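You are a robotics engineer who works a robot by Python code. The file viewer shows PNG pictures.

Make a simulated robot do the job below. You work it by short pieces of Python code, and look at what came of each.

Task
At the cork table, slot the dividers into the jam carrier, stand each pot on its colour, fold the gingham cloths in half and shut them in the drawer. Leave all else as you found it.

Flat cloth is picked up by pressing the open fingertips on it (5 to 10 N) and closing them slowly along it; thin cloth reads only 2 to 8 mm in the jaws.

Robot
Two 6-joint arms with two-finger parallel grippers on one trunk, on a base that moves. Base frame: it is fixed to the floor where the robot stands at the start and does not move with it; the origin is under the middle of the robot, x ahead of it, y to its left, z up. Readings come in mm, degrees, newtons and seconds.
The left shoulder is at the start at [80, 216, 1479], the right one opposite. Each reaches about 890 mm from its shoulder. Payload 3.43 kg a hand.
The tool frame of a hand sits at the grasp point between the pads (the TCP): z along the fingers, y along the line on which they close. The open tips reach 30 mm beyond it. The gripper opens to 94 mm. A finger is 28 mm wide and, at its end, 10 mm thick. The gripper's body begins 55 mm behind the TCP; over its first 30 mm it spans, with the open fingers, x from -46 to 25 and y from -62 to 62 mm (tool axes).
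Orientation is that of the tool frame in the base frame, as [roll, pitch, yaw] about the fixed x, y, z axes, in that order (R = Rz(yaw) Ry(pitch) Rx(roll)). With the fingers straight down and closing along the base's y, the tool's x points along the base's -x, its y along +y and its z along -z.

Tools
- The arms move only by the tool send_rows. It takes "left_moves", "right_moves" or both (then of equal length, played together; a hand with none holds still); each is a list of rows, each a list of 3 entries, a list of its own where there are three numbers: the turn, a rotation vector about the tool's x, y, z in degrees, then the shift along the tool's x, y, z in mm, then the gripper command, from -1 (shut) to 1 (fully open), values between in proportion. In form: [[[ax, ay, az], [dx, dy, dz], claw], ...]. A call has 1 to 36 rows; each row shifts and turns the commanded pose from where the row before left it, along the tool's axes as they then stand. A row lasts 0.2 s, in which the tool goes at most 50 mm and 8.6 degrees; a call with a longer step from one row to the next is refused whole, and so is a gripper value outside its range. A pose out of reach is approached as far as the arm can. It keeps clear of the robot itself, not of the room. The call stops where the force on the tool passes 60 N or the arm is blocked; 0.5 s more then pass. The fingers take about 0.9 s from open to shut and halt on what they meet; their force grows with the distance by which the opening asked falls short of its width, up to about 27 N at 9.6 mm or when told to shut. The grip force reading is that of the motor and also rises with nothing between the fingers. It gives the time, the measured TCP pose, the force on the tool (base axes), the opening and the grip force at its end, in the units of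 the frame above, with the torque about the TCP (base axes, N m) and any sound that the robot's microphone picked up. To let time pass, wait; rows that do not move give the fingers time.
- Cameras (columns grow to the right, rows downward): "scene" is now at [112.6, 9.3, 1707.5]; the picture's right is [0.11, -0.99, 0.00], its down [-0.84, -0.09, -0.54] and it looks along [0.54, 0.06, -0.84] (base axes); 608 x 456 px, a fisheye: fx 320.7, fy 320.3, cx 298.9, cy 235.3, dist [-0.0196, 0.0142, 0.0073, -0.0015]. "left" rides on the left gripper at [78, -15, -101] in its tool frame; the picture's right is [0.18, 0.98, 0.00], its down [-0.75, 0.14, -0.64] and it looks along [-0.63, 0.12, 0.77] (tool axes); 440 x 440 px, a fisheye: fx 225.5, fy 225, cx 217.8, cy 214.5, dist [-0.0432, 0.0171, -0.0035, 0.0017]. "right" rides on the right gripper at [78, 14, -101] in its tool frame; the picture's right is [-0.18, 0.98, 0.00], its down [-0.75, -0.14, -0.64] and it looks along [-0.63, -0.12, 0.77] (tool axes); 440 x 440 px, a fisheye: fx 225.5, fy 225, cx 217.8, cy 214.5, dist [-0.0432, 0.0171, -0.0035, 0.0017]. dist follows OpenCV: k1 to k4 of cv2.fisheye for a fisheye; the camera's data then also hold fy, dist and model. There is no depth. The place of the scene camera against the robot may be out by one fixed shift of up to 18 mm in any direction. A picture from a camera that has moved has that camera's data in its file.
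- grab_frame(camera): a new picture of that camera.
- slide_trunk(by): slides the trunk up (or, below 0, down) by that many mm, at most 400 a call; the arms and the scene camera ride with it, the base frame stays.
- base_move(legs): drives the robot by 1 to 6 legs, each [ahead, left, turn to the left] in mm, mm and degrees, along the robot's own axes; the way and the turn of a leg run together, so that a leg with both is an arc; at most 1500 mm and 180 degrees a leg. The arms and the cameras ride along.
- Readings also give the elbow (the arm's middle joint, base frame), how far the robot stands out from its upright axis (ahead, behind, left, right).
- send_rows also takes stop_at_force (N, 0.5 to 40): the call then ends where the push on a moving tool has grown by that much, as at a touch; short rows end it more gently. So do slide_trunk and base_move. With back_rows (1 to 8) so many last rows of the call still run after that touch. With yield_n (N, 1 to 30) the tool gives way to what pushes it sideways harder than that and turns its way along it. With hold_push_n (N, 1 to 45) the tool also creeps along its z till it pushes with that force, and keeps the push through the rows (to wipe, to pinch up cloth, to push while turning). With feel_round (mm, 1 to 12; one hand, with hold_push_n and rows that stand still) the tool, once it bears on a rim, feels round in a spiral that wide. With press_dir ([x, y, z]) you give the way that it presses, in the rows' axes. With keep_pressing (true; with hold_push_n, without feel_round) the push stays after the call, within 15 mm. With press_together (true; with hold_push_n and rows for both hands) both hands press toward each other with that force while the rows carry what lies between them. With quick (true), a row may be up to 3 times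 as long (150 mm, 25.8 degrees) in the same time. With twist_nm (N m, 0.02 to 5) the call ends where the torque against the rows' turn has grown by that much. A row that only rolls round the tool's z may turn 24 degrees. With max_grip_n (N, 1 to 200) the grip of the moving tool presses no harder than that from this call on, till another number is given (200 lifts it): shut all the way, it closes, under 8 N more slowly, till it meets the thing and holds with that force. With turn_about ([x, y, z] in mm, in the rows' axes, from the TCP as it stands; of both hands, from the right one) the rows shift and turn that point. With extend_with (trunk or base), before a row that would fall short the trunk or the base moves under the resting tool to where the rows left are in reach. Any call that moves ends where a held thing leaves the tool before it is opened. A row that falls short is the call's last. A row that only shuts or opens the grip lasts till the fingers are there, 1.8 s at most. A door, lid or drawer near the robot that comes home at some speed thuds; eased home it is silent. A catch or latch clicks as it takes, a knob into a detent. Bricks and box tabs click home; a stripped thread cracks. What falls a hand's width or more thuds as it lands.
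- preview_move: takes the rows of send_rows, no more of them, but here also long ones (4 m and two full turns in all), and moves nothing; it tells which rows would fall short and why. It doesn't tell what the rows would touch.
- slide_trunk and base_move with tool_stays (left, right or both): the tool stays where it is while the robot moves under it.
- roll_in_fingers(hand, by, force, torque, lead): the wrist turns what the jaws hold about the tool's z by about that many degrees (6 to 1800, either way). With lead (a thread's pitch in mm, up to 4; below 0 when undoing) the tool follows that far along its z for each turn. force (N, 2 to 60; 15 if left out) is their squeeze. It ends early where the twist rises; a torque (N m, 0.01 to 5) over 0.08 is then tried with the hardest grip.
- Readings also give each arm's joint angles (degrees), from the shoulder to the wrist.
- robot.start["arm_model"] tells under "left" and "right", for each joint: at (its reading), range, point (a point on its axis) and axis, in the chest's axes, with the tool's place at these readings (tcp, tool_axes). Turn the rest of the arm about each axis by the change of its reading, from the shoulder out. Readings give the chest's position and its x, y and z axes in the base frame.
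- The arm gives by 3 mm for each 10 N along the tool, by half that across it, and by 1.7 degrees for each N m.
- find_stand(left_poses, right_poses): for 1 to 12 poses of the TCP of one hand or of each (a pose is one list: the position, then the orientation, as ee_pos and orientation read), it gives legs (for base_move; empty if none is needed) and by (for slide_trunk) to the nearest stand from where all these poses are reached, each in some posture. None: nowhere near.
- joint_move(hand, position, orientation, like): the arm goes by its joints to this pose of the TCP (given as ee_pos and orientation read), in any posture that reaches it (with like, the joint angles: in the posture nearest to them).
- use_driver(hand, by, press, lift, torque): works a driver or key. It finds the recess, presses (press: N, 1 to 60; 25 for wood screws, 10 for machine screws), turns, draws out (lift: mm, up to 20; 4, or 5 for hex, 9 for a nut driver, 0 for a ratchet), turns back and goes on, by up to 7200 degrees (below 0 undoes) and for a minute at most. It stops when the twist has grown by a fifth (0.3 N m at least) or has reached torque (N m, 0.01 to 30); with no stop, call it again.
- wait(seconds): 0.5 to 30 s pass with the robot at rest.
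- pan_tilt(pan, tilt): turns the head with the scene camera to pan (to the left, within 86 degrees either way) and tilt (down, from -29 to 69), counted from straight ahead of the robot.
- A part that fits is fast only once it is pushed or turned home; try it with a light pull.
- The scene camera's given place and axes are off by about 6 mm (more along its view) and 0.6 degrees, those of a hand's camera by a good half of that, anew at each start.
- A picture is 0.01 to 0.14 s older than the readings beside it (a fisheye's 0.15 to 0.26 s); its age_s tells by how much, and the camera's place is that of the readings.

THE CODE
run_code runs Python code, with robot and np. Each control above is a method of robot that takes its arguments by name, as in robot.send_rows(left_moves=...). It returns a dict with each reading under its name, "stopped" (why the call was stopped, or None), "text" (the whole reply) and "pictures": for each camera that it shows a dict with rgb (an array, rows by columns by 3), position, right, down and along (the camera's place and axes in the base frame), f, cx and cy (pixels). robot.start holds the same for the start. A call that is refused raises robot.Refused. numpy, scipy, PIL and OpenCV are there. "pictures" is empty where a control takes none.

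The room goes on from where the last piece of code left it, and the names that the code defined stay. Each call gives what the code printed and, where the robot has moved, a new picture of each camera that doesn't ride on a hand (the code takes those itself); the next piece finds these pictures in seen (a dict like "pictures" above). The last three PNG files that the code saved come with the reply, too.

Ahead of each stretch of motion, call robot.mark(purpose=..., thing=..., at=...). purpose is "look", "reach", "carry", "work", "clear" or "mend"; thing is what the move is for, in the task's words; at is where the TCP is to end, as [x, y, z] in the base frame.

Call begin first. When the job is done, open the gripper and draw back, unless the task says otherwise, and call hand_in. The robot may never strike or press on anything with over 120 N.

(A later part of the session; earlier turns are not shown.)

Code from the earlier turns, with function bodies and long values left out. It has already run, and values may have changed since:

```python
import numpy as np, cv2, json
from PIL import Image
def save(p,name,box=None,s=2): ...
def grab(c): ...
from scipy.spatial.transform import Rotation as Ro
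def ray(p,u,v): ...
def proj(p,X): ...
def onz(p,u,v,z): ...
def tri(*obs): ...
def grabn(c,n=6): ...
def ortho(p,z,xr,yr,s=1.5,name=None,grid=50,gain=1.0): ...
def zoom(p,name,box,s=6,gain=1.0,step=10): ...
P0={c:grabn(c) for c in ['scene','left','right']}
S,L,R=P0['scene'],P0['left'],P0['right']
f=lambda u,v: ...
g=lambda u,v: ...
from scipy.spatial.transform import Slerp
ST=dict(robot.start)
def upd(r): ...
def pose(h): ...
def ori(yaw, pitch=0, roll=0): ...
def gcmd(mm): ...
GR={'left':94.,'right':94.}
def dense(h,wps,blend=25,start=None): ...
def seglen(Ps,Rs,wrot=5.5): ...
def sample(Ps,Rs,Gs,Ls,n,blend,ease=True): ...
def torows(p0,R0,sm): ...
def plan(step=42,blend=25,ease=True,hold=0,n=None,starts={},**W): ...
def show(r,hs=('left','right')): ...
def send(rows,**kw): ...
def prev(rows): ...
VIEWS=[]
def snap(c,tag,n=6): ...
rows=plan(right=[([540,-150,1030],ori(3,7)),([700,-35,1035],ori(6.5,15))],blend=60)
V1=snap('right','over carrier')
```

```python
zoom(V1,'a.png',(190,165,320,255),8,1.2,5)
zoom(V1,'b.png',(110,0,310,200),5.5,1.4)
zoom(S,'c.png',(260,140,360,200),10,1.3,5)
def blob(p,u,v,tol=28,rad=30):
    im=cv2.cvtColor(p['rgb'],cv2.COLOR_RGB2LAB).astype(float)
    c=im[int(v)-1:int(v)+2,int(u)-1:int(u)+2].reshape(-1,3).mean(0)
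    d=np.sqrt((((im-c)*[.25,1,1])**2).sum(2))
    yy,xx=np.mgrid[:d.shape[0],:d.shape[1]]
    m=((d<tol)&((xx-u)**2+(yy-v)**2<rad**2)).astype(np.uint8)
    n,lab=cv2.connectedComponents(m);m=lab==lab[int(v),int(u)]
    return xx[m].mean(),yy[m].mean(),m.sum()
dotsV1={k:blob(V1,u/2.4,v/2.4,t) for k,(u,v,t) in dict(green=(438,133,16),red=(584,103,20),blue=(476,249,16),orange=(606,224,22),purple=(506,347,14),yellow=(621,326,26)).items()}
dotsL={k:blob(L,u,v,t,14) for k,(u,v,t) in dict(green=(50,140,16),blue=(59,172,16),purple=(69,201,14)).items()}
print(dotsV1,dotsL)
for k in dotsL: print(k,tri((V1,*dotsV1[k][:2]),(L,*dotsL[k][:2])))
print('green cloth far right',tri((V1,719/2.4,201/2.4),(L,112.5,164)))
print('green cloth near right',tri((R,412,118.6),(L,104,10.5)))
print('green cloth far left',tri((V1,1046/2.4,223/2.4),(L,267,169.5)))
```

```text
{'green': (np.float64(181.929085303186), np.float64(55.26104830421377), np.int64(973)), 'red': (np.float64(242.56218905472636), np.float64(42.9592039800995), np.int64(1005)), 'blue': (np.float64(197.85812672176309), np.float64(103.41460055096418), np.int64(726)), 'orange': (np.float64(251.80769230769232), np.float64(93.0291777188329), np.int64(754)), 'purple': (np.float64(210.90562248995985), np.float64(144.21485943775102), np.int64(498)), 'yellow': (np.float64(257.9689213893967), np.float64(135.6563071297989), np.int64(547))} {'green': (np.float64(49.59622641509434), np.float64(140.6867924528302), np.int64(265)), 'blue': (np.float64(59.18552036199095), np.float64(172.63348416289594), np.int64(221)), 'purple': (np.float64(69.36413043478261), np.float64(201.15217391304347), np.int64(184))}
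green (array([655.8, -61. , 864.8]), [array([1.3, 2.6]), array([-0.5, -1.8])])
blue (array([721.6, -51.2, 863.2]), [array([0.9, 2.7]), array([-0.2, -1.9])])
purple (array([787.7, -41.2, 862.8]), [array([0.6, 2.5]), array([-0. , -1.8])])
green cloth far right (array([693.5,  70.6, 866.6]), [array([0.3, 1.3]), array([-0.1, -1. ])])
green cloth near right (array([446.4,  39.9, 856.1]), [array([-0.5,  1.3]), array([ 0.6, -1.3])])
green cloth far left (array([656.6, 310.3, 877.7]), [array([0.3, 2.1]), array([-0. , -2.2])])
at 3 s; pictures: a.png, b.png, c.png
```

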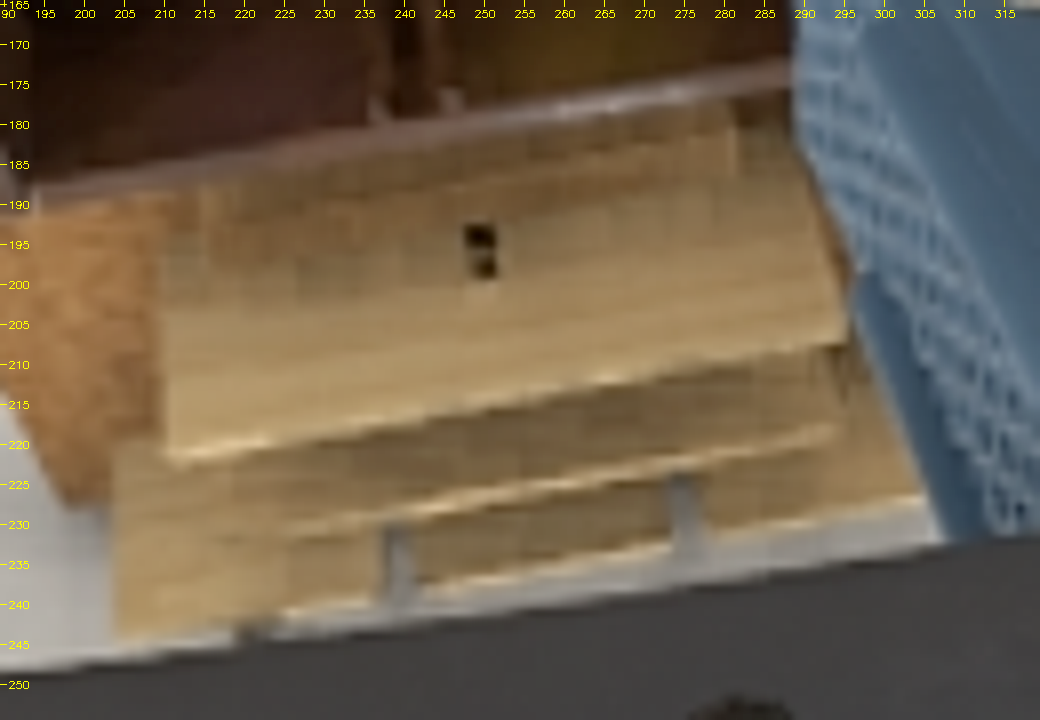

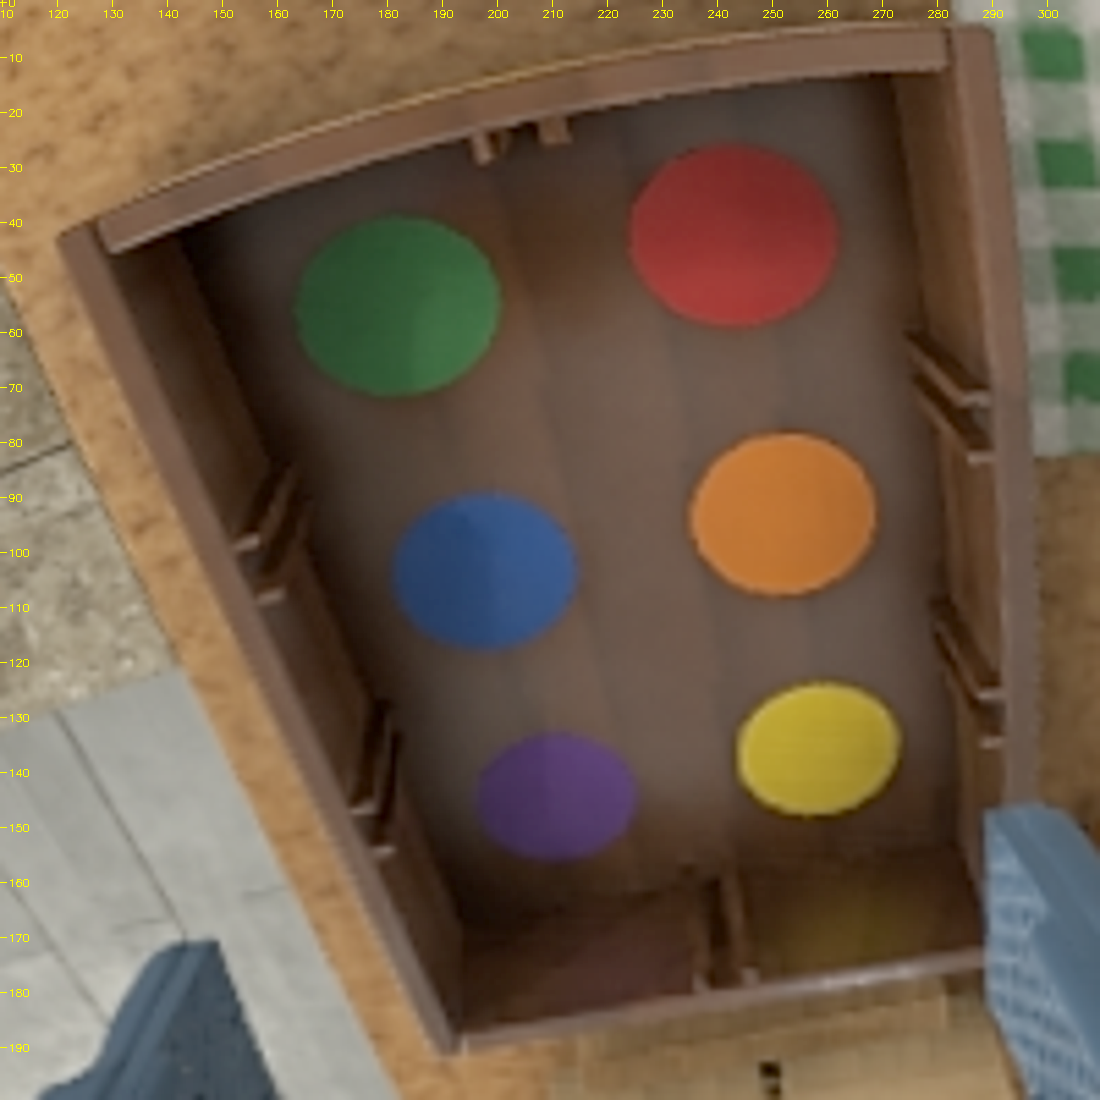

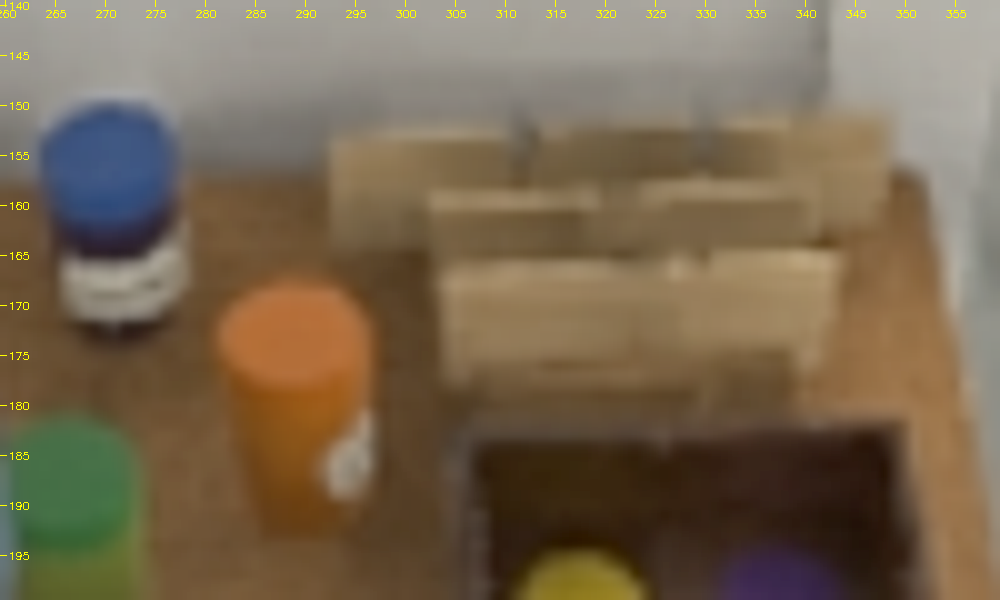

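```python
from scipy.optimize import least_squares
CAL={c:np.zeros(6) for c in ('scene','left','right')}
def cor(p,c=None):
    c=CAL[p['cam']] if c is None else c
    A=np.stack([p['right'],p['down'],p['along']],1)
    U,_,Vt=np.linalg.svd(A);A=U@Vt
    q=dict(p);q['position']=p['position']+A@c[:3];B=A@Ro.from_rotvec(np.radians(c[3:])).as_matrix()
    q['right'],q['down'],q['along']=B.T;return q
OBS=[]  # (view,name,u,v,sigma)
def ob(p,sig=.5,**kw):
    for k,uv in kw.items(): OBS.append((p,k,uv[0],uv[1],sig))
PT={}
def ba(extra=None,verbose=True):
    names=sorted({o[1] for o in OBS if sum(q[1]==o[1] for q in OBS)>1})
    obs=[o for o in OBS if o[1] in names]
    X0=np.array([PT[n] if n in PT else tri(*[(cor(o[0]),o[2],o[3]) for o in obs if o[1]==n])[0] for n in names])
    cams=['scene','left','right'];views=list({id(o[0]):o[0] for o in obs}.values())
    vi={id(v):i for i,v in enumerate(views)}
    sg={'scene':[12,12,12,.6,.6,.6],'left':[3,3,3,.35,.35,.35],'right':[3,3,3,.35,.35,.35]}
    grp=[[k for k,o in enumerate(obs) if o[0] is v] for v in views]
    idx=np.array([names.index(o[1]) for o in obs]);UV=np.array([o[2:4] for o in obs],float);SG=np.array([o[4] for o in obs])
    nv=len(views)
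    def res(x,raw=False):
        C=x[:18].reshape(3,6);D=x[18:18+6*nv].reshape(-1,6);X=x[18+6*nv:].reshape(-1,3)
        e=np.zeros((len(obs),2))
        for i,v in enumerate(views):
            q=cor(v,C[cams.index(v['cam'])]+D[i]);e[grp[i]]=proj(q,X[idx[grp[i]]])-UV[grp[i]]
        if raw: return e
        out=[(e/SG[:,None]).ravel(),(C/np.array([sg[c] for c in cams])).ravel(),(D/np.array([.4,.4,.4,.06,.06,.06])).ravel()]
        if extra: out.append(np.array(extra(dict(zip(names,X)))).ravel())
        return np.concatenate(out)
    s=least_squares(res,np.r_[np.concatenate([CAL[c] for c in cams]),np.zeros(6*nv),X0.ravel()],loss='soft_l1',f_scale=2)
    for i,c in enumerate(cams): CAL[c]=s.x[6*i:6*i+6]
    for n,X in zip(names,s.x[18+6*nv:].reshape(-1,3)): PT[n]=X
    e=res(s.x,True)
    if verbose:
        for c in cams: print(c,np.round(CAL[c],2).tolist())
        for n in names: print(n,PT[n],'maxres %.1f'%np.abs(e[idx==names.index(n)]).max())
ob(V1,.3,**{'d_'+k:v[:2] for k,v in dotsV1.items()})
ob(L,.4,**{'d_'+k:v[:2] for k,v in dotsL.items()})
ob(S,.4,d_yellow=(317.6,199.7),d_purple=(337.7,199.2),d_orange=(319.3,216),d_blue=(340,215.3))
ob(V1,.7,rimNR=(120,43),rimNL=(290,4.8),rimFR=(190.5,191.5),gFR=(299.5,83.3),gFL=(435.5,92.5),s1R=(210.3,222.5),s1L=(295,207),s2L=(293.5,219),lg_slotR=(239.7,239.5),lg_slotL=(276,233),lgR=(204,245))
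ob(L,.7,rimNR=(15,131.5),rimFR=(53.5,229.7),gFR=(112.5,164),gFL=(267,169.5),gNR=(104,10.5))
ob(S,.7,rimNR=(358.8,236.6),rimNL=(308.3,238.2),rimFR=(349.8,181.6),gFR=(302.5,218.8),gNR=(302.7,293.3),s1R=(343.6,164.8),s1L=(303.3,166.3),s2L=(302.3,158.8),lg_slotR=(329.8,151.7),lg_slotL=(311.8,152.3),lgR=(348.7,151))
ob(R,.7,gNR=(412,118.6))
ob(S,.7,lid_green=f(587,231),lid_yellow=f(873,487));ob(L,.7,lid_green=g(351,459),lid_yellow=g(42,178),lid_red=g(491,505));ob(R,.7,lid_green=g(856,548),lid_yellow=g(776,440))
ob(V1,.8,lid_green=(928/2.4,385/2.4),lid_red=(1018/2.4,423/2.4))
def extra(X):
    z=np.array([X[k][2] for k in X if k.startswith('d_')]);o=list((z-z.mean())/.3)
    z=np.array([X[k][2] for k in X if k.startswith('rim')]);o+=list((z-z.mean())/.5)
    z=np.array([X[k][2] for k in X if k in('gFR','gFL','gNR')]);o+=list((z-z.mean())/2)
    z=np.array([X[k][2] for k in X if k.startswith(('s1','s2','lg'))]);o+=list((z-z.mean())/1)
    return o
ba(extra)
```

```text
scene [-4.74, 12.67, 0.9, -0.44, 0.09, 0.12]
left [-0.15, -1.94, -3.91, 0.19, 0.32, 0.29]
right [0.32, -0.12, 2.13, -0.22, -0.12, -0.31]
d_blue [722.2 -53.4 858.8] maxres 0.2
d_green [656.2 -63.7 858.8] maxres 0.0
d_orange [711.8  12.2 858.8] maxres 0.3
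d_purple [788.5 -43.  858.8] maxres 0.3
d_yellow [777.9  22.5 858.8] maxres 0.4
gFL [660.3 318.4 863.4] maxres 1.2
gFR [694.3  69.4 861. ] maxres 1.0
gNR [443.5  39.2 855.8] maxres 1.1
lgR [981.2 -73.9 911.1] maxres 0.3
lg_slotL [955.   61.1 911.1] maxres 0.4
lg_slotR [968.3  -5.7 911.1] maxres 0.5
lid_green [756.1 190.9 928.7] maxres 2.1
lid_red [784.7 308.1 930.8] maxres 0.7
lid_yellow [542.5 -45.2 934.4] maxres 0.9
rimFR [837.6 -77.5 900.6] maxres 0.5
rimNL [596.9  38.6 900.5] maxres 0.3
rimNR [ 620.5 -112.4  900.5] maxres 0.8
s1L [878.6  81.6 910.9] maxres 0.3
s1R [904.9 -55.1 911. ] maxres 0.2
s2L [914.5  87.4 910.7] maxres 0.7
at 3 s; pictures: none, as the robot has not moved
```

```python
Sc=cor(S)
for uv in [(100,261),(130,262),(380,241),(490,238)]: print(uv,onz(Sc,*uv,0))
for uv in [(165,164),(255,158),(350,156),(372,285),(330,299.5),(230,301.5)]: print('table',uv,onz(Sc,*uv,854))
def legto(x,y,hd):
    x0,y0,h0=ST['robot x, y, heading'];th=np.radians(hd-h0)
    d=Ro.from_euler('z',-h0,degrees=True).apply([x-x0,y-y0,0])
    k=1 if abs(th)<1e-6 else (th/2)/np.sin(th/2)
    d=Ro.from_euler('z',-th/2).apply(d)*k
    return [float(d[0]),float(d[1]),float(hd-h0)]
leg=legto(182,160,42);print(leg)
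robot.mark(purpose='reach',thing='long divider',at=[700,-35,1035])
r=upd(robot.base_move(legs=[leg],tool_stays='right'));show(r);print(r['text'])
```

```text
(100, 261) [ 814.1 1468.5    0. ]
(130, 262) [ 843.1 1214.2    0. ]
(380, 241) [1185.3 -386.4    0. ]
(490, 238) [ 1297.8 -1229.1     0. ]
table (165, 164) [912.3 641.1 854. ]
table (255, 158) [962.8 275.2 854. ]
table (350, 156) [1014.6  -84.7  854. ]
table (372, 285) [ 486.9 -159.3  854. ]
table (330, 299.5) [431.  -39.2 854. ]
table (230, 301.5) [391.6 241.4 854. ]
[227.41976171384218, 89.20374441319706, 42.3]
left pos [471.0, 727.9, 1069.2] ori [-180.0, 0.0, -137.8] F [-0.2, -2.0, -0.1] T [0.19, 0.04, 0.19] gap 93.9 gf 0.1 q [0.9, 29.7, 0.0, 83.8, 0.0, -113.5, -0.9]
right pos [701.3, -36.3, 1035.0] ori [179.9, 15.1, -173.3] F [-0.3, 0.2, 1.6] T [-0.13, -0.1, -0.02] gap 93.9 gf 0.0 q [62.3, -7.9, 0.0, 126.4, 7.1, -104.8, -24.2]
t 8.9 stopped None chest [178.3, 161.2, 1478.5] base [178.4, 158.2, 42.1] []
time_s: 8.9
left_ee_pos: [471.0, 727.9, 1069.2]
left_orientation: [-180.0, 0.0, -137.8]
left_wrist_force: [-0.2, -2.0, -0.1]
left_torque: [0.19, 0.04, 0.19]
left_finger_gap: 93.9
left_gripper_force: 0.1
left_joint angles: [0.9, 29.7, 0.0, 83.8, 0.0, -113.5, -0.9]
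left_elbow: [247.0, 519.0, 1182.0]
right_ee_pos: [701.3, -36.3, 1035.0]
right_orientation: [179.9, 15.1, -173.3]
right_wrist_force: [-0.3, 0.2, 1.6]
right_torque: [-0.13, -0.1, -0.02]
right_finger_gap: 93.9
right_gripper_force: 0.0
right_joint angles: [62.3, -7.9, 0.0, 126.4, 7.1, -104.8, -24.2]
right_elbow: [369.0, 59.0, 1115.0]
trunk travel left (down, up): [-810.0, 30.0]
robot x, y, heading: [178.4, 158.2, 42.1]
stands out: [640.0, 410.0, 350.0, 560.0]
chest position: [178.3, 161.2, 1478.5]
chest axes: [[0.7414, 0.6711, -0.0007], [-0.6711, 0.7414, 0.0002], [0.0007, 0.0003, 1.0]]
head pan, tilt: [6.4, 57.2]
at 9 s; pictures: scene
```

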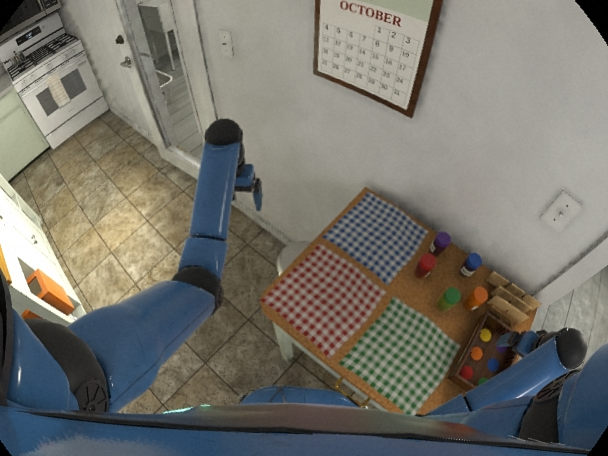

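```python
S2=snap('scene','after drive')
robot.mark(purpose='look',thing='jam carrier and dividers',at=ST['right_ee_pos'])
r=upd(robot.pan_tilt(pan=-42,tilt=60))
S3=snap('scene','panned')
V2=snap('right','after drive')
L2=snap('left','after drive')
zoom(S3,'a.png',(180,80,420,280),4.5,1.2)
zoom(S2,'b.png',(400,170,600,400),4.5,1.2)
save(L2,'l.png',None,2)
```

```text
at 10 s; pictures: scene, a.png, b.png, l.png
```

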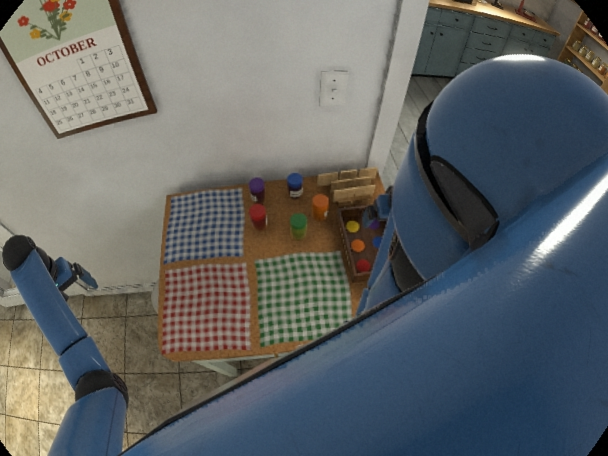

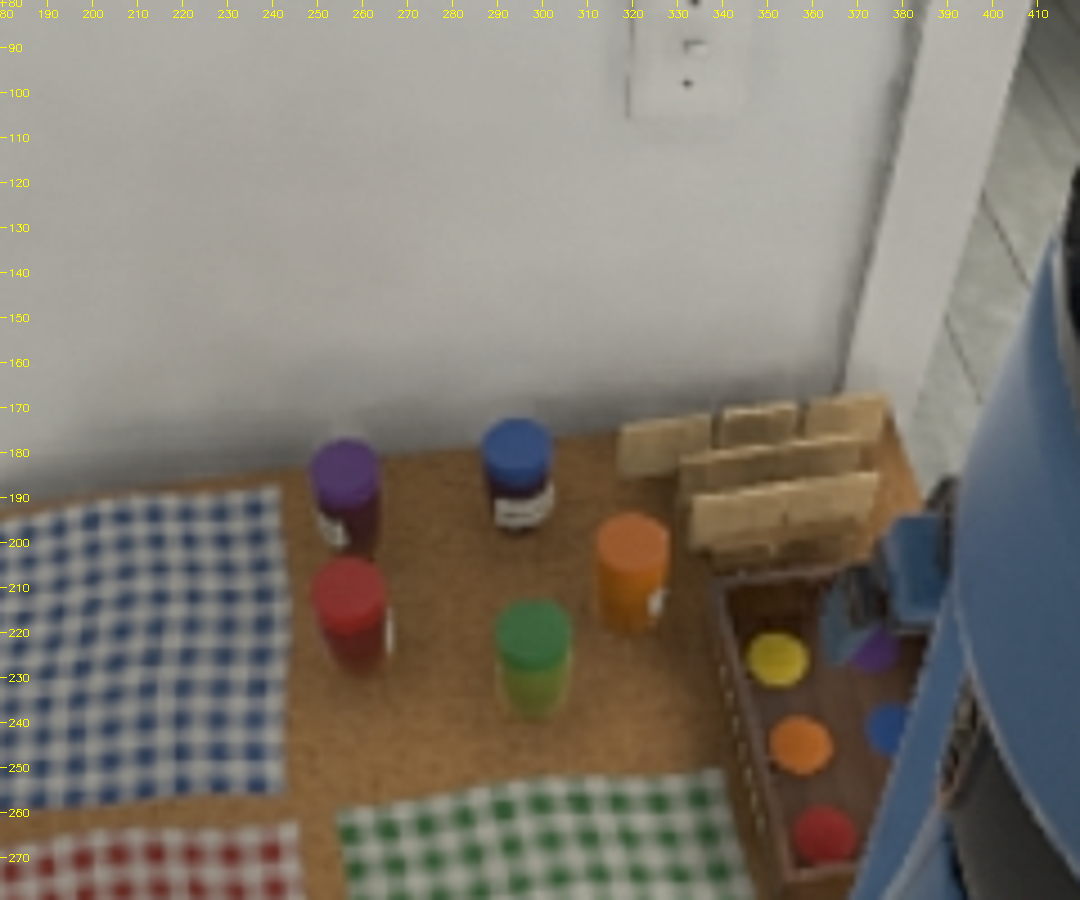

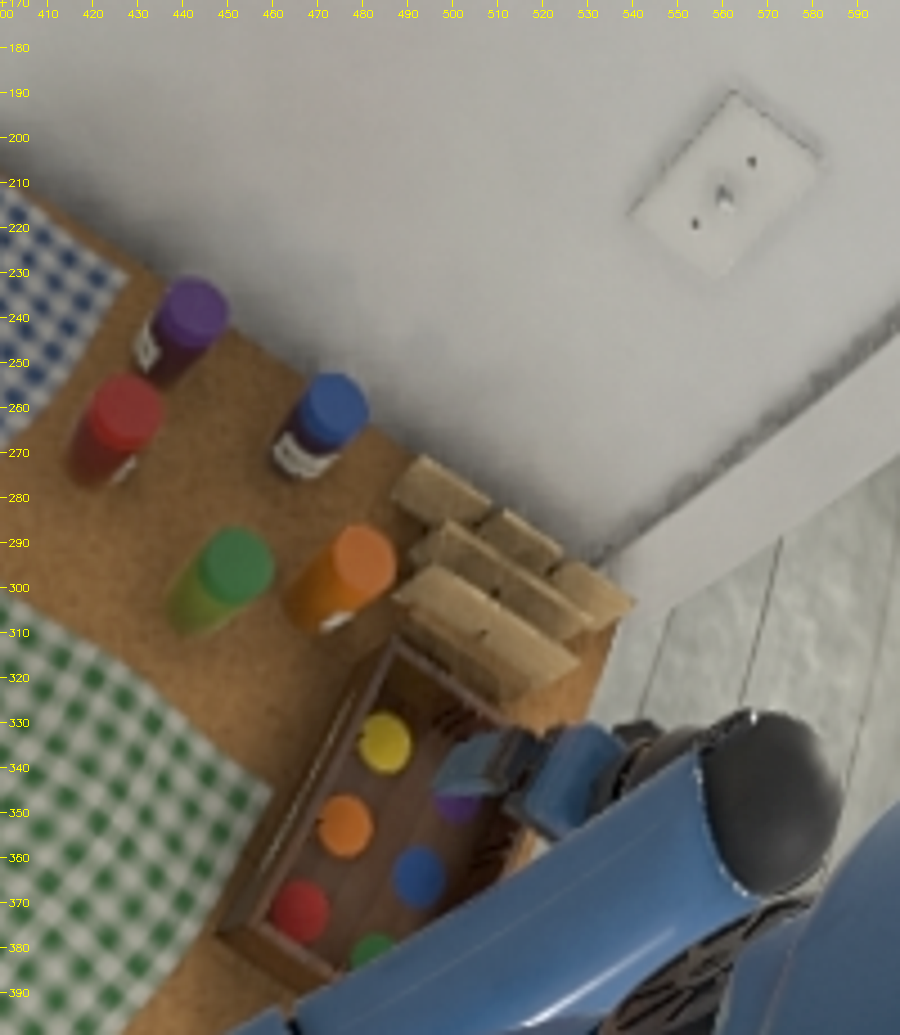

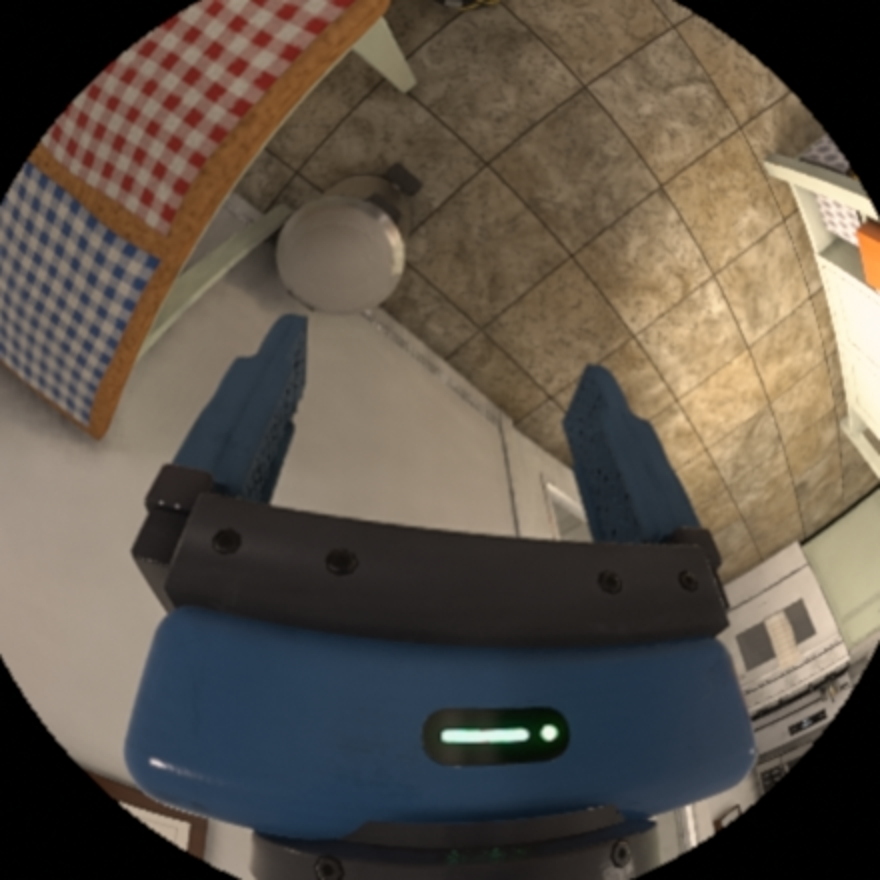

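```python
zoom(S,'a.png',(270,45,400,165),7,1.0)
zoom(S3,'b.png',(300,55,430,175),7,1.0)
zoom(V2,'c.png',(300,90,440,230),7,1.2)
```

```text
at 10 s; pictures: a.png, b.png, c.png
```

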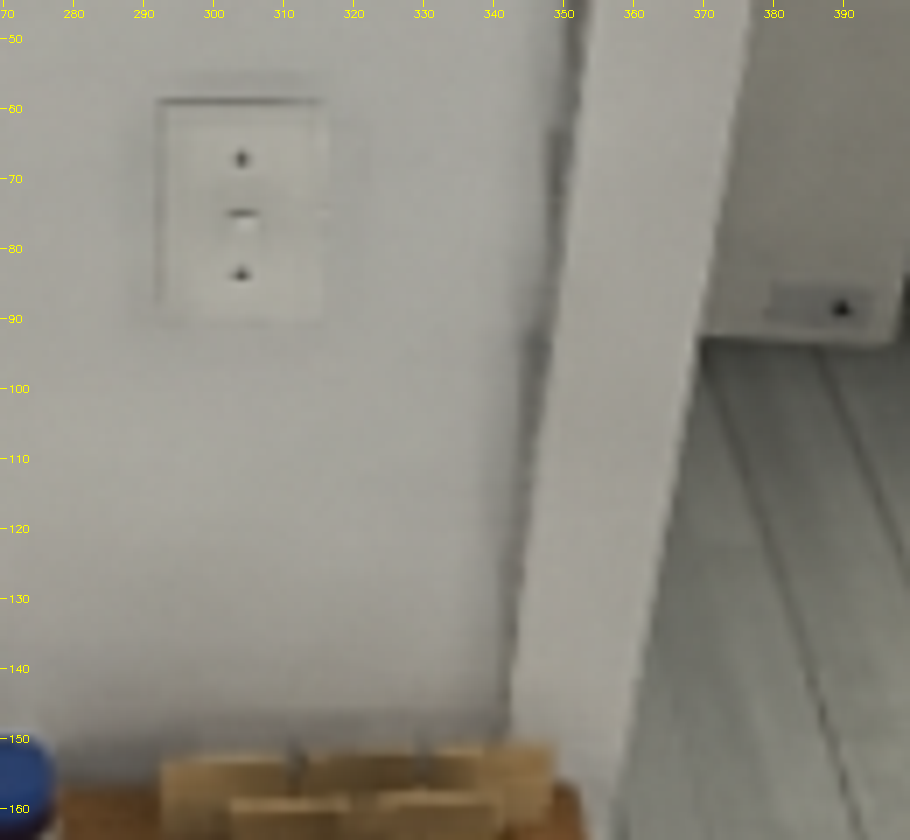

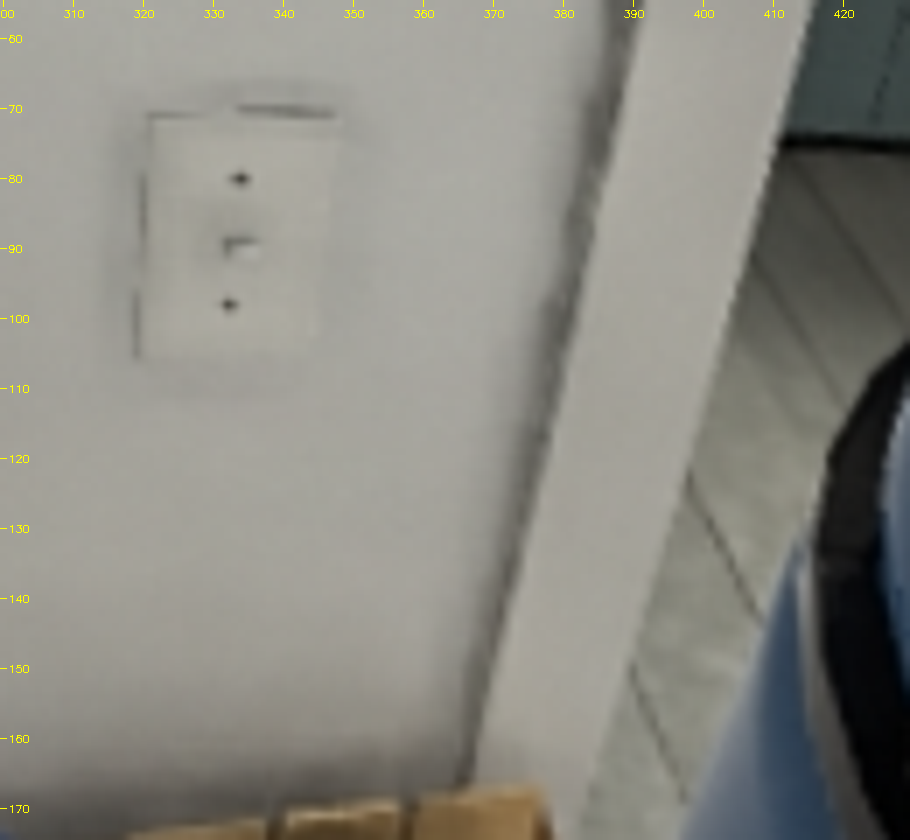

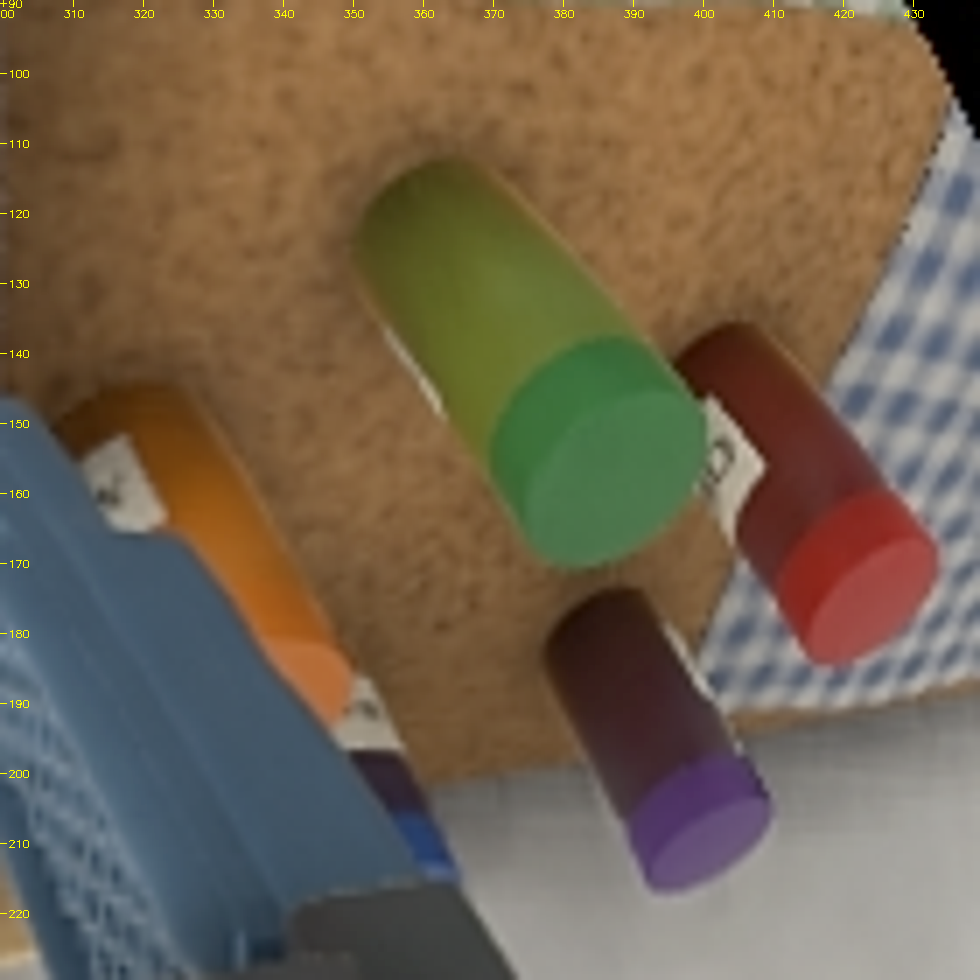

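```python
CAL['shift']=np.zeros(3)
S['hd']=-0.3;S2['hd']=S3['hd']=42.1
def cor(p,c=None,sh=None):
    c=CAL[p['cam']] if c is None else c
    A=np.stack([p['right'],p['down'],p['along']],1)
    U,_,Vt=np.linalg.svd(A);A=U@Vt
    q=dict(p);q['position']=p['position']+A@c[:3];B=A@Ro.from_rotvec(np.radians(c[3:])).as_matrix()
    if p['cam']=='scene':
        sh=CAL['shift'] if sh is None else sh;a=np.radians(p['hd'])
        q['position']=q['position']+[sh[0]*np.cos(a)-sh[1]*np.sin(a),sh[0]*np.sin(a)+sh[1]*np.cos(a),sh[2]]
    q['right'],q['down'],q['along']=B.T;return q
def snap(c,tag,n=6):
    p=grabn(c,n);p['tag']=tag;p['cam']=c;p['hd']=ST['robot x, y, heading'][2]
    if c!='scene': p['tcp'],p['R']=pose(c)
    VIEWS.append(p);return p
def ba(extra=None,verbose=True):
    names=sorted({o[1] for o in OBS if sum(q[1]==o[1] for q in OBS)>1})
    obs=[o for o in OBS if o[1] in names]
    X0=np.array([PT[n] if n in PT else tri(*[(cor(o[0]),o[2],o[3]) for o in obs if o[1]==n])[0] for n in names])
    cams=['scene','left','right'];views=list({id(o[0]):o[0] for o in obs}.values())
    sg={'scene':[4,4,7,.6,.6,.6],'left':[3,3,3,.35,.35,.35],'right':[3,3,3,.35,.35,.35]}
    grp=[[k for k,o in enumerate(obs) if o[0] is v] for v in views]
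    idx=np.array([names.index(o[1]) for o in obs]);UV=np.array([o[2:4] for o in obs],float);SG=np.array([o[4] for o in obs])
    nv=len(views)
    def res(x,raw=False):
        sh=x[:3];x=x[3:]
        C=x[:18].reshape(3,6);D=x[18:18+6*nv].reshape(-1,6);X=x[18+6*nv:].reshape(-1,3)
        e=np.zeros((len(obs),2))
        for i,v in enumerate(views):
            q=cor(v,C[cams.index(v['cam'])]+D[i],sh);e[grp[i]]=proj(q,X[idx[grp[i]]])-UV[grp[i]]
        if raw: return e
        out=[sh/9,(e/SG[:,None]).ravel(),(C/np.array([sg[c] for c in cams])).ravel(),(D/np.array([.4,.4,.4,.06,.06,.06])).ravel()]
        if extra: out.append(np.array(extra(dict(zip(names,X)))).ravel())
        return np.concatenate(out)
    s=least_squares(res,np.r_[CAL['shift'],np.concatenate([CAL[c] for c in cams]),np.zeros(6*nv),X0.ravel()],loss='soft_l1',f_scale=2,max_nfev=25)
    CAL['shift']=s.x[:3];x=s.x[3:]
    for i,c in enumerate(cams): CAL[c]=x[6*i:6*i+6]
    for i,v in enumerate(views): v['D']=x[18+6*i:24+6*i]
    for n,X in zip(names,x[18+6*nv:].reshape(-1,3)): PT[n]=X
    e=res(s.x,True)
    if verbose:
        for c in CAL: print(c,np.round(CAL[c],2).tolist())
        for n in names:
            m=idx==names.index(n);k=np.abs(e[m]).max(1).argmax();o=[q for q in obs if q[1]==n][k]
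            print(n,PT[n],'maxres %.1f'%np.abs(e[m]).max(),o[0]['cam'],o[0]['tag'])
ob(S,.3,sw1=(304,67.2),sw2=(304,83.6));ob(S3,.3,sw1=(333.8,80),sw2=(332.3,98));ob(S2,.3,sw1=(566.5,205.2),sw2=(553.9,219.1))
ob(S3,.4,d_yellow=(352.2,226),d_orange=(357.3,245),d_red=(362.8,264.8),gFR=(340,250.7),gFL=(254.5,259.3),s1L=(333,190),s1R=(374.5,185.2),s2L=(330.5,181),lgL=(316.8,174.5),lgR=(376.8,167.3),lg_slotL=(338.6,171.8),lg_slotR=(357.5,169.3))
ob(S2,.4,d_yellow=(485,334.5),d_orange=(476.2,353),d_red=(466,372),d_blue=(492.6,364.4),gFR=(460,345.3),s1L=(496,295.3),s1R=(528,316.3),s2L=(498.8,285.6),lgL=(493,270.8),lgR=(540.5,303),lg_slotL=(510,281.8),lg_slotR=(525.5,293.3))
ob(S,.5,lgL=(292.5,153.5),lid_blue=(270.5,154.5),lid_orange=(289,172.6))
ob(S3,.6,lid_purple=(256.3,183.5),lid_red=(257,210.3),lid_blue=(294.3,179),lid_green=(298,219.7),lid_orange=(320,200))
ob(S2,.6,lid_purple=(443,237.6),lid_red=(428.3,260),lid_blue=(474.4,258.7),lid_green=(452.7,294.5),lid_orange=(480.5,293.7))
ob(V2,.6,lid_green=(387.5,158),lid_red=(424,175.5),lid_purple=(400.7,209.5))
for k in dotsV1:
    u,v=proj(cor(V2),onz(cor(V1),*dotsV1[k][:2],859));ob(V2,.3,**{'d_'+k:blob(V2,u,v,dict(green=16,red=20,blue=16,orange=22,purple=14,yellow=26)[k])[:2]})
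ba(extra)
```

```text
scene [-1.37, 2.46, 3.84, -0.23, -0.01, 0.14]
left [-3.8, -0.05, -3.54, 0.04, 0.2, 0.47]
right [1.67, 1.8, 0.47, -0.29, 0.04, -0.03]
shift [-0.77, 2.23, -15.71]
d_blue [719.2 -50.3 868.1] maxres 0.3 scene after drive
d_green [655.  -60.3 868. ] maxres 0.1 left start
d_orange [709.3  13.6 868. ] maxres 0.3 scene start
d_purple [783.6 -40.2 868.1] maxres 0.4 left start
d_red [645.5   3.7 868. ] maxres 0.3 scene after drive
d_yellow [773.7  23.7 868. ] maxres 0.3 scene start
gFL [659.2 309.8 876. ] maxres 1.4 right over carrier
gFR [690.9  68.6 871. ] maxres 1.4 right over carrier
gNR [446.3  39.3 861.8] maxres 0.9 right start
lgL [929.7 127.4 921.5] maxres 0.4 scene start
lgR [967.4 -69.5 921.5] maxres 0.5 right over carrier
lg_slotL [942.8  60.  921.7] maxres 0.4 scene panned
lg_slotR [954.1  -4.2 921.8] maxres 0.5 right over carrier
lid_blue [902.8 198.4 934.5] maxres 0.5 scene panned
lid_green [752.5 187.1 937.6] maxres 1.8 right over carrier
lid_orange [816.5 123.2 941.7] maxres 0.2 scene panned
lid_purple [882.  313.4 937.7] maxres 0.5 scene panned
lid_red [782.2 302.1 939.3] maxres 1.2 left start
lid_yellow [544.  -43.8 939.1] maxres 1.3 right start
rimFR [831.7 -74.2 908.4] maxres 0.6 left start
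rimNL [597.2  39.3 908.4] maxres 0.2 scene start
rimNR [ 619.9 -107.9  908.3] maxres 0.7 scene start
s1L [868.   79.4 921.8] maxres 1.0 scene after drive
s1R [892.5 -51.2 921.6] maxres 0.5 scene panned
s2L [903.2  86.  921.2] maxres 0.9 scene start
sw1 [ 992.6   94.6 1230.8] maxres 0.1 scene start
sw2 [ 993.8   94.2 1170.6] maxres 0.1 scene start
at 10 s; pictures: none, as the robot has not moved
```

```python
def toolcam(p):
    q=cor(p);Ri=p['R'].inv();t=dict(q)
    t['position']=Ri.apply(q['position']-p['tcp'])
    for k in('right','down','along'): t[k]=Ri.apply(q[k])
    return t
def onax(p,u,v,ax,val):
    d=ray(p,u,v);return p['position']+d*(val-p['position'][ax])/d[ax]
T=toolcam(V1);print(T['position'])
for nm,uv in dict(barL1=(188,720),barL2=(203,642),barR1=(846,543),barR2=(890,675),carR=(918,622),blueL=(148,875),blueR=(950,850),blueL0=(185,735),blueR0=(880,680),ringL=(275,1000),ringR=(797,990),tipR=(697,355),tipR2=(722,352),tipL=(358,410),tipL2=(335,412)).items():
    print(nm,[onax(T,uv[0]/2.4,uv[1]/2.4,0,x) for x in (25,14,8)])
zoom(S,'a.png',(195,110,285,220),8,1.3)
zoom(S3,'b.png',(0,225,110,315),8,1.3)
zoom(S,'c.png',(375,215,465,305),8,1.3)
```

```text
[  75.6   15.5 -101.4]
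barL1 [array([ 25. , -41. , -74.4]), array([ 14. , -53.2, -68.5]), array([  8. , -59.9, -65.3])]
barL2 [array([ 25. , -44.3, -60.2]), array([ 14. , -57.2, -51.2]), array([  8. , -64.3, -46.3])]
barR1 [array([ 25. ,  50.3, -55.9]), array([ 14. ,  57.9, -46. ]), array([  8. ,  62. , -40.7])]
barR2 [array([ 25. ,  47.4, -76.9]), array([ 14. ,  54.3, -71.6]), array([  8. ,  58.1, -68.7])]
carR [array([ 25. ,  54.6, -71. ]), array([ 14. ,  63.1, -64.4]), array([  8. ,  67.7, -60.8])]
blueL [array([ 25. , -39.8, -98. ]), array([ 14. , -51.9, -97.3]), array([  8. , -58.4, -96.9])]
blueR [array([ 25. ,  47.2, -98.5]), array([ 14. ,  54. , -97.9]), array([  8. ,  57.8, -97.6])]
blueL0 [array([ 25. , -40.5, -76.8]), array([ 14. , -52.7, -71.5]), array([  8. , -59.3, -68.6])]
blueR0 [array([ 25. ,  45.9, -77.2]), array([ 14. ,  52.5, -71.9]), array([  8. ,  56.1, -69. ])]
ringL [array([  25. ,  -18.2, -108. ]), array([  14. ,  -25.6, -109.5]), array([   8. ,  -29.6, -110.2])]
ringR [array([  25. ,   29.3, -106.7]), array([  14. ,   32.2, -107.9]), array([   8. ,   33.9, -108.5])]
tipR [array([25. , 45.1,  5.7]), array([14. , 51.5, 29. ]), array([ 8. , 55. , 41.7])]
tipR2 [array([25. , 51.1,  6. ]), array([14. , 58.8, 29.3]), array([ 8. , 63.1, 42.1])]
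tipL [array([ 25. , -33. ,   5.8]), array([ 14. , -43.5,  29.1]), array([  8. , -49.3,  41.9])]
tipL2 [array([ 25. , -39.7,   7.6]), array([ 14. , -51.7,  31.3]), array([  8. , -58.3,  44.3])]
at 10 s; pictures: a.png, b.png, c.png
```

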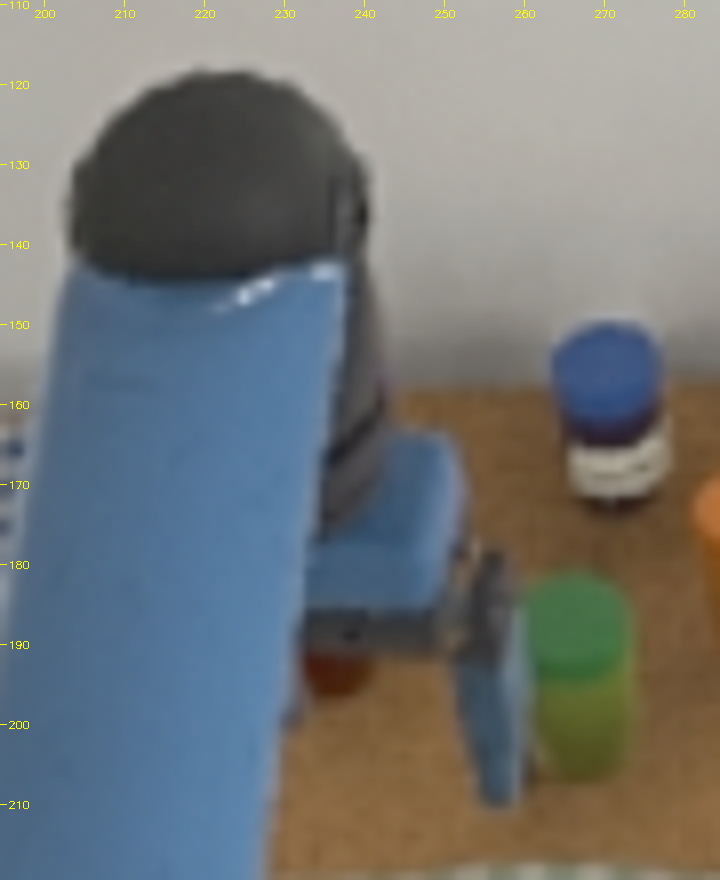

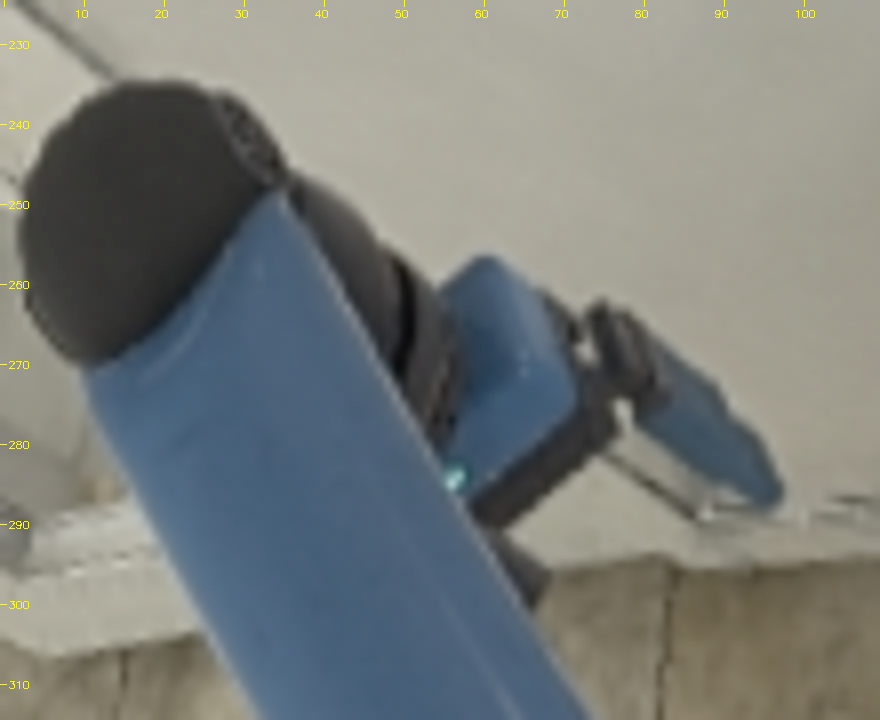

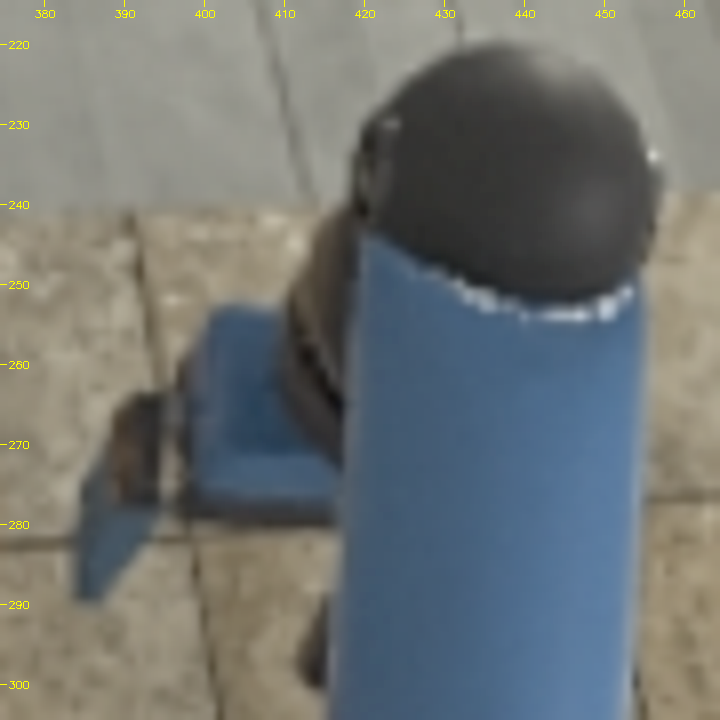

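```python
def tile(ims,name,cols=2):
    h=max(i.shape[0] for i in ims);w=max(i.shape[1] for i in ims)
    ims=[np.pad(i,((0,h-i.shape[0]+4),(0,w-i.shape[1]+4),(0,0))) for i in ims]
    while len(ims)%cols: ims.append(np.zeros_like(ims[0]))
    Image.fromarray(np.vstack([np.hstack(ims[i:i+cols]) for i in range(0,len(ims),cols)])).save(name)
tile([zoom(R,None,(125,160,170,215),10,1.3,5),zoom(R,None,(280,135,325,190),10,1.3,5),zoom(V1,None,(125,160,170,215),10,1.3,5),zoom(V1,None,(280,135,325,190),10,1.3,5)],'a.png')
tile([zoom(L,None,(120,147,165,202),10,1.3,5),zoom(L,None,(272,172,317,227),10,1.3,5),zoom(L2,None,(120,147,165,202),10,1.3,5),zoom(L2,None,(272,172,317,227),10,1.3,5)],'b.png')
def dark(p,u,v,r=9):
    im=p['rgb'].astype(float).mean(2)
    for it in range(3):
        yy,xx=np.mgrid[:440,:440];d=np.hypot(xx-u,yy-v);bg=np.median(im[(d>r)&(d<r+2.5)])
        m=(d<=r)&(im<bg*.7);m=cv2.morphologyEx(m.astype(np.uint8),cv2.MORPH_CLOSE,np.ones((3,3)));h=cv2.convexHull(np.argwhere(m)[:,::-1].astype(np.int32));mm=np.zeros((440,440),np.uint8);cv2.fillConvexPoly(mm,h,1);m=mm>0
        u,v=xx[m].mean(),yy[m].mean()
    return round(u,2),round(v,2)
scrR=[dark(V1,u/2.4,v/2.4) for u,v in[(238,657),(341,654),(679,620),(814,597)]]
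scrL=[dark(L2,u/2,v/2) for u,v in[(227,541),(341,561),(610,581),(688,580)]]
print(scrR,scrL)
print([onax(toolcam(V1),*s,0,25) for s in scrR]);print([onax(toolcam(L2),*s,0,25) for s in scrL])
```

```text
[(np.float64(99.43), np.float64(273.48)), (np.float64(141.59), np.float64(272.46)), (np.float64(282.74), np.float64(258.26)), (np.float64(338.52), np.float64(248.46))] [(np.float64(113.15), np.float64(270.32)), (np.float64(170.32), np.float64(280.88)), (np.float64(304.28), np.float64(291.16)), (np.float64(342.9), np.float64(290.62))]
[array([ 25. , -35.4, -63.1]), array([ 25. , -18. , -63.3]), array([ 25. ,  24.5, -63.4]), array([ 25. ,  41.8, -63.6])]
[array([ 25. , -37.3, -68.7]), array([ 25. , -20.4, -69. ]), array([ 25. ,  20.7, -69.6]), array([ 25. ,  37.2, -69.8])]
at 10 s; pictures: a.png, b.png
```

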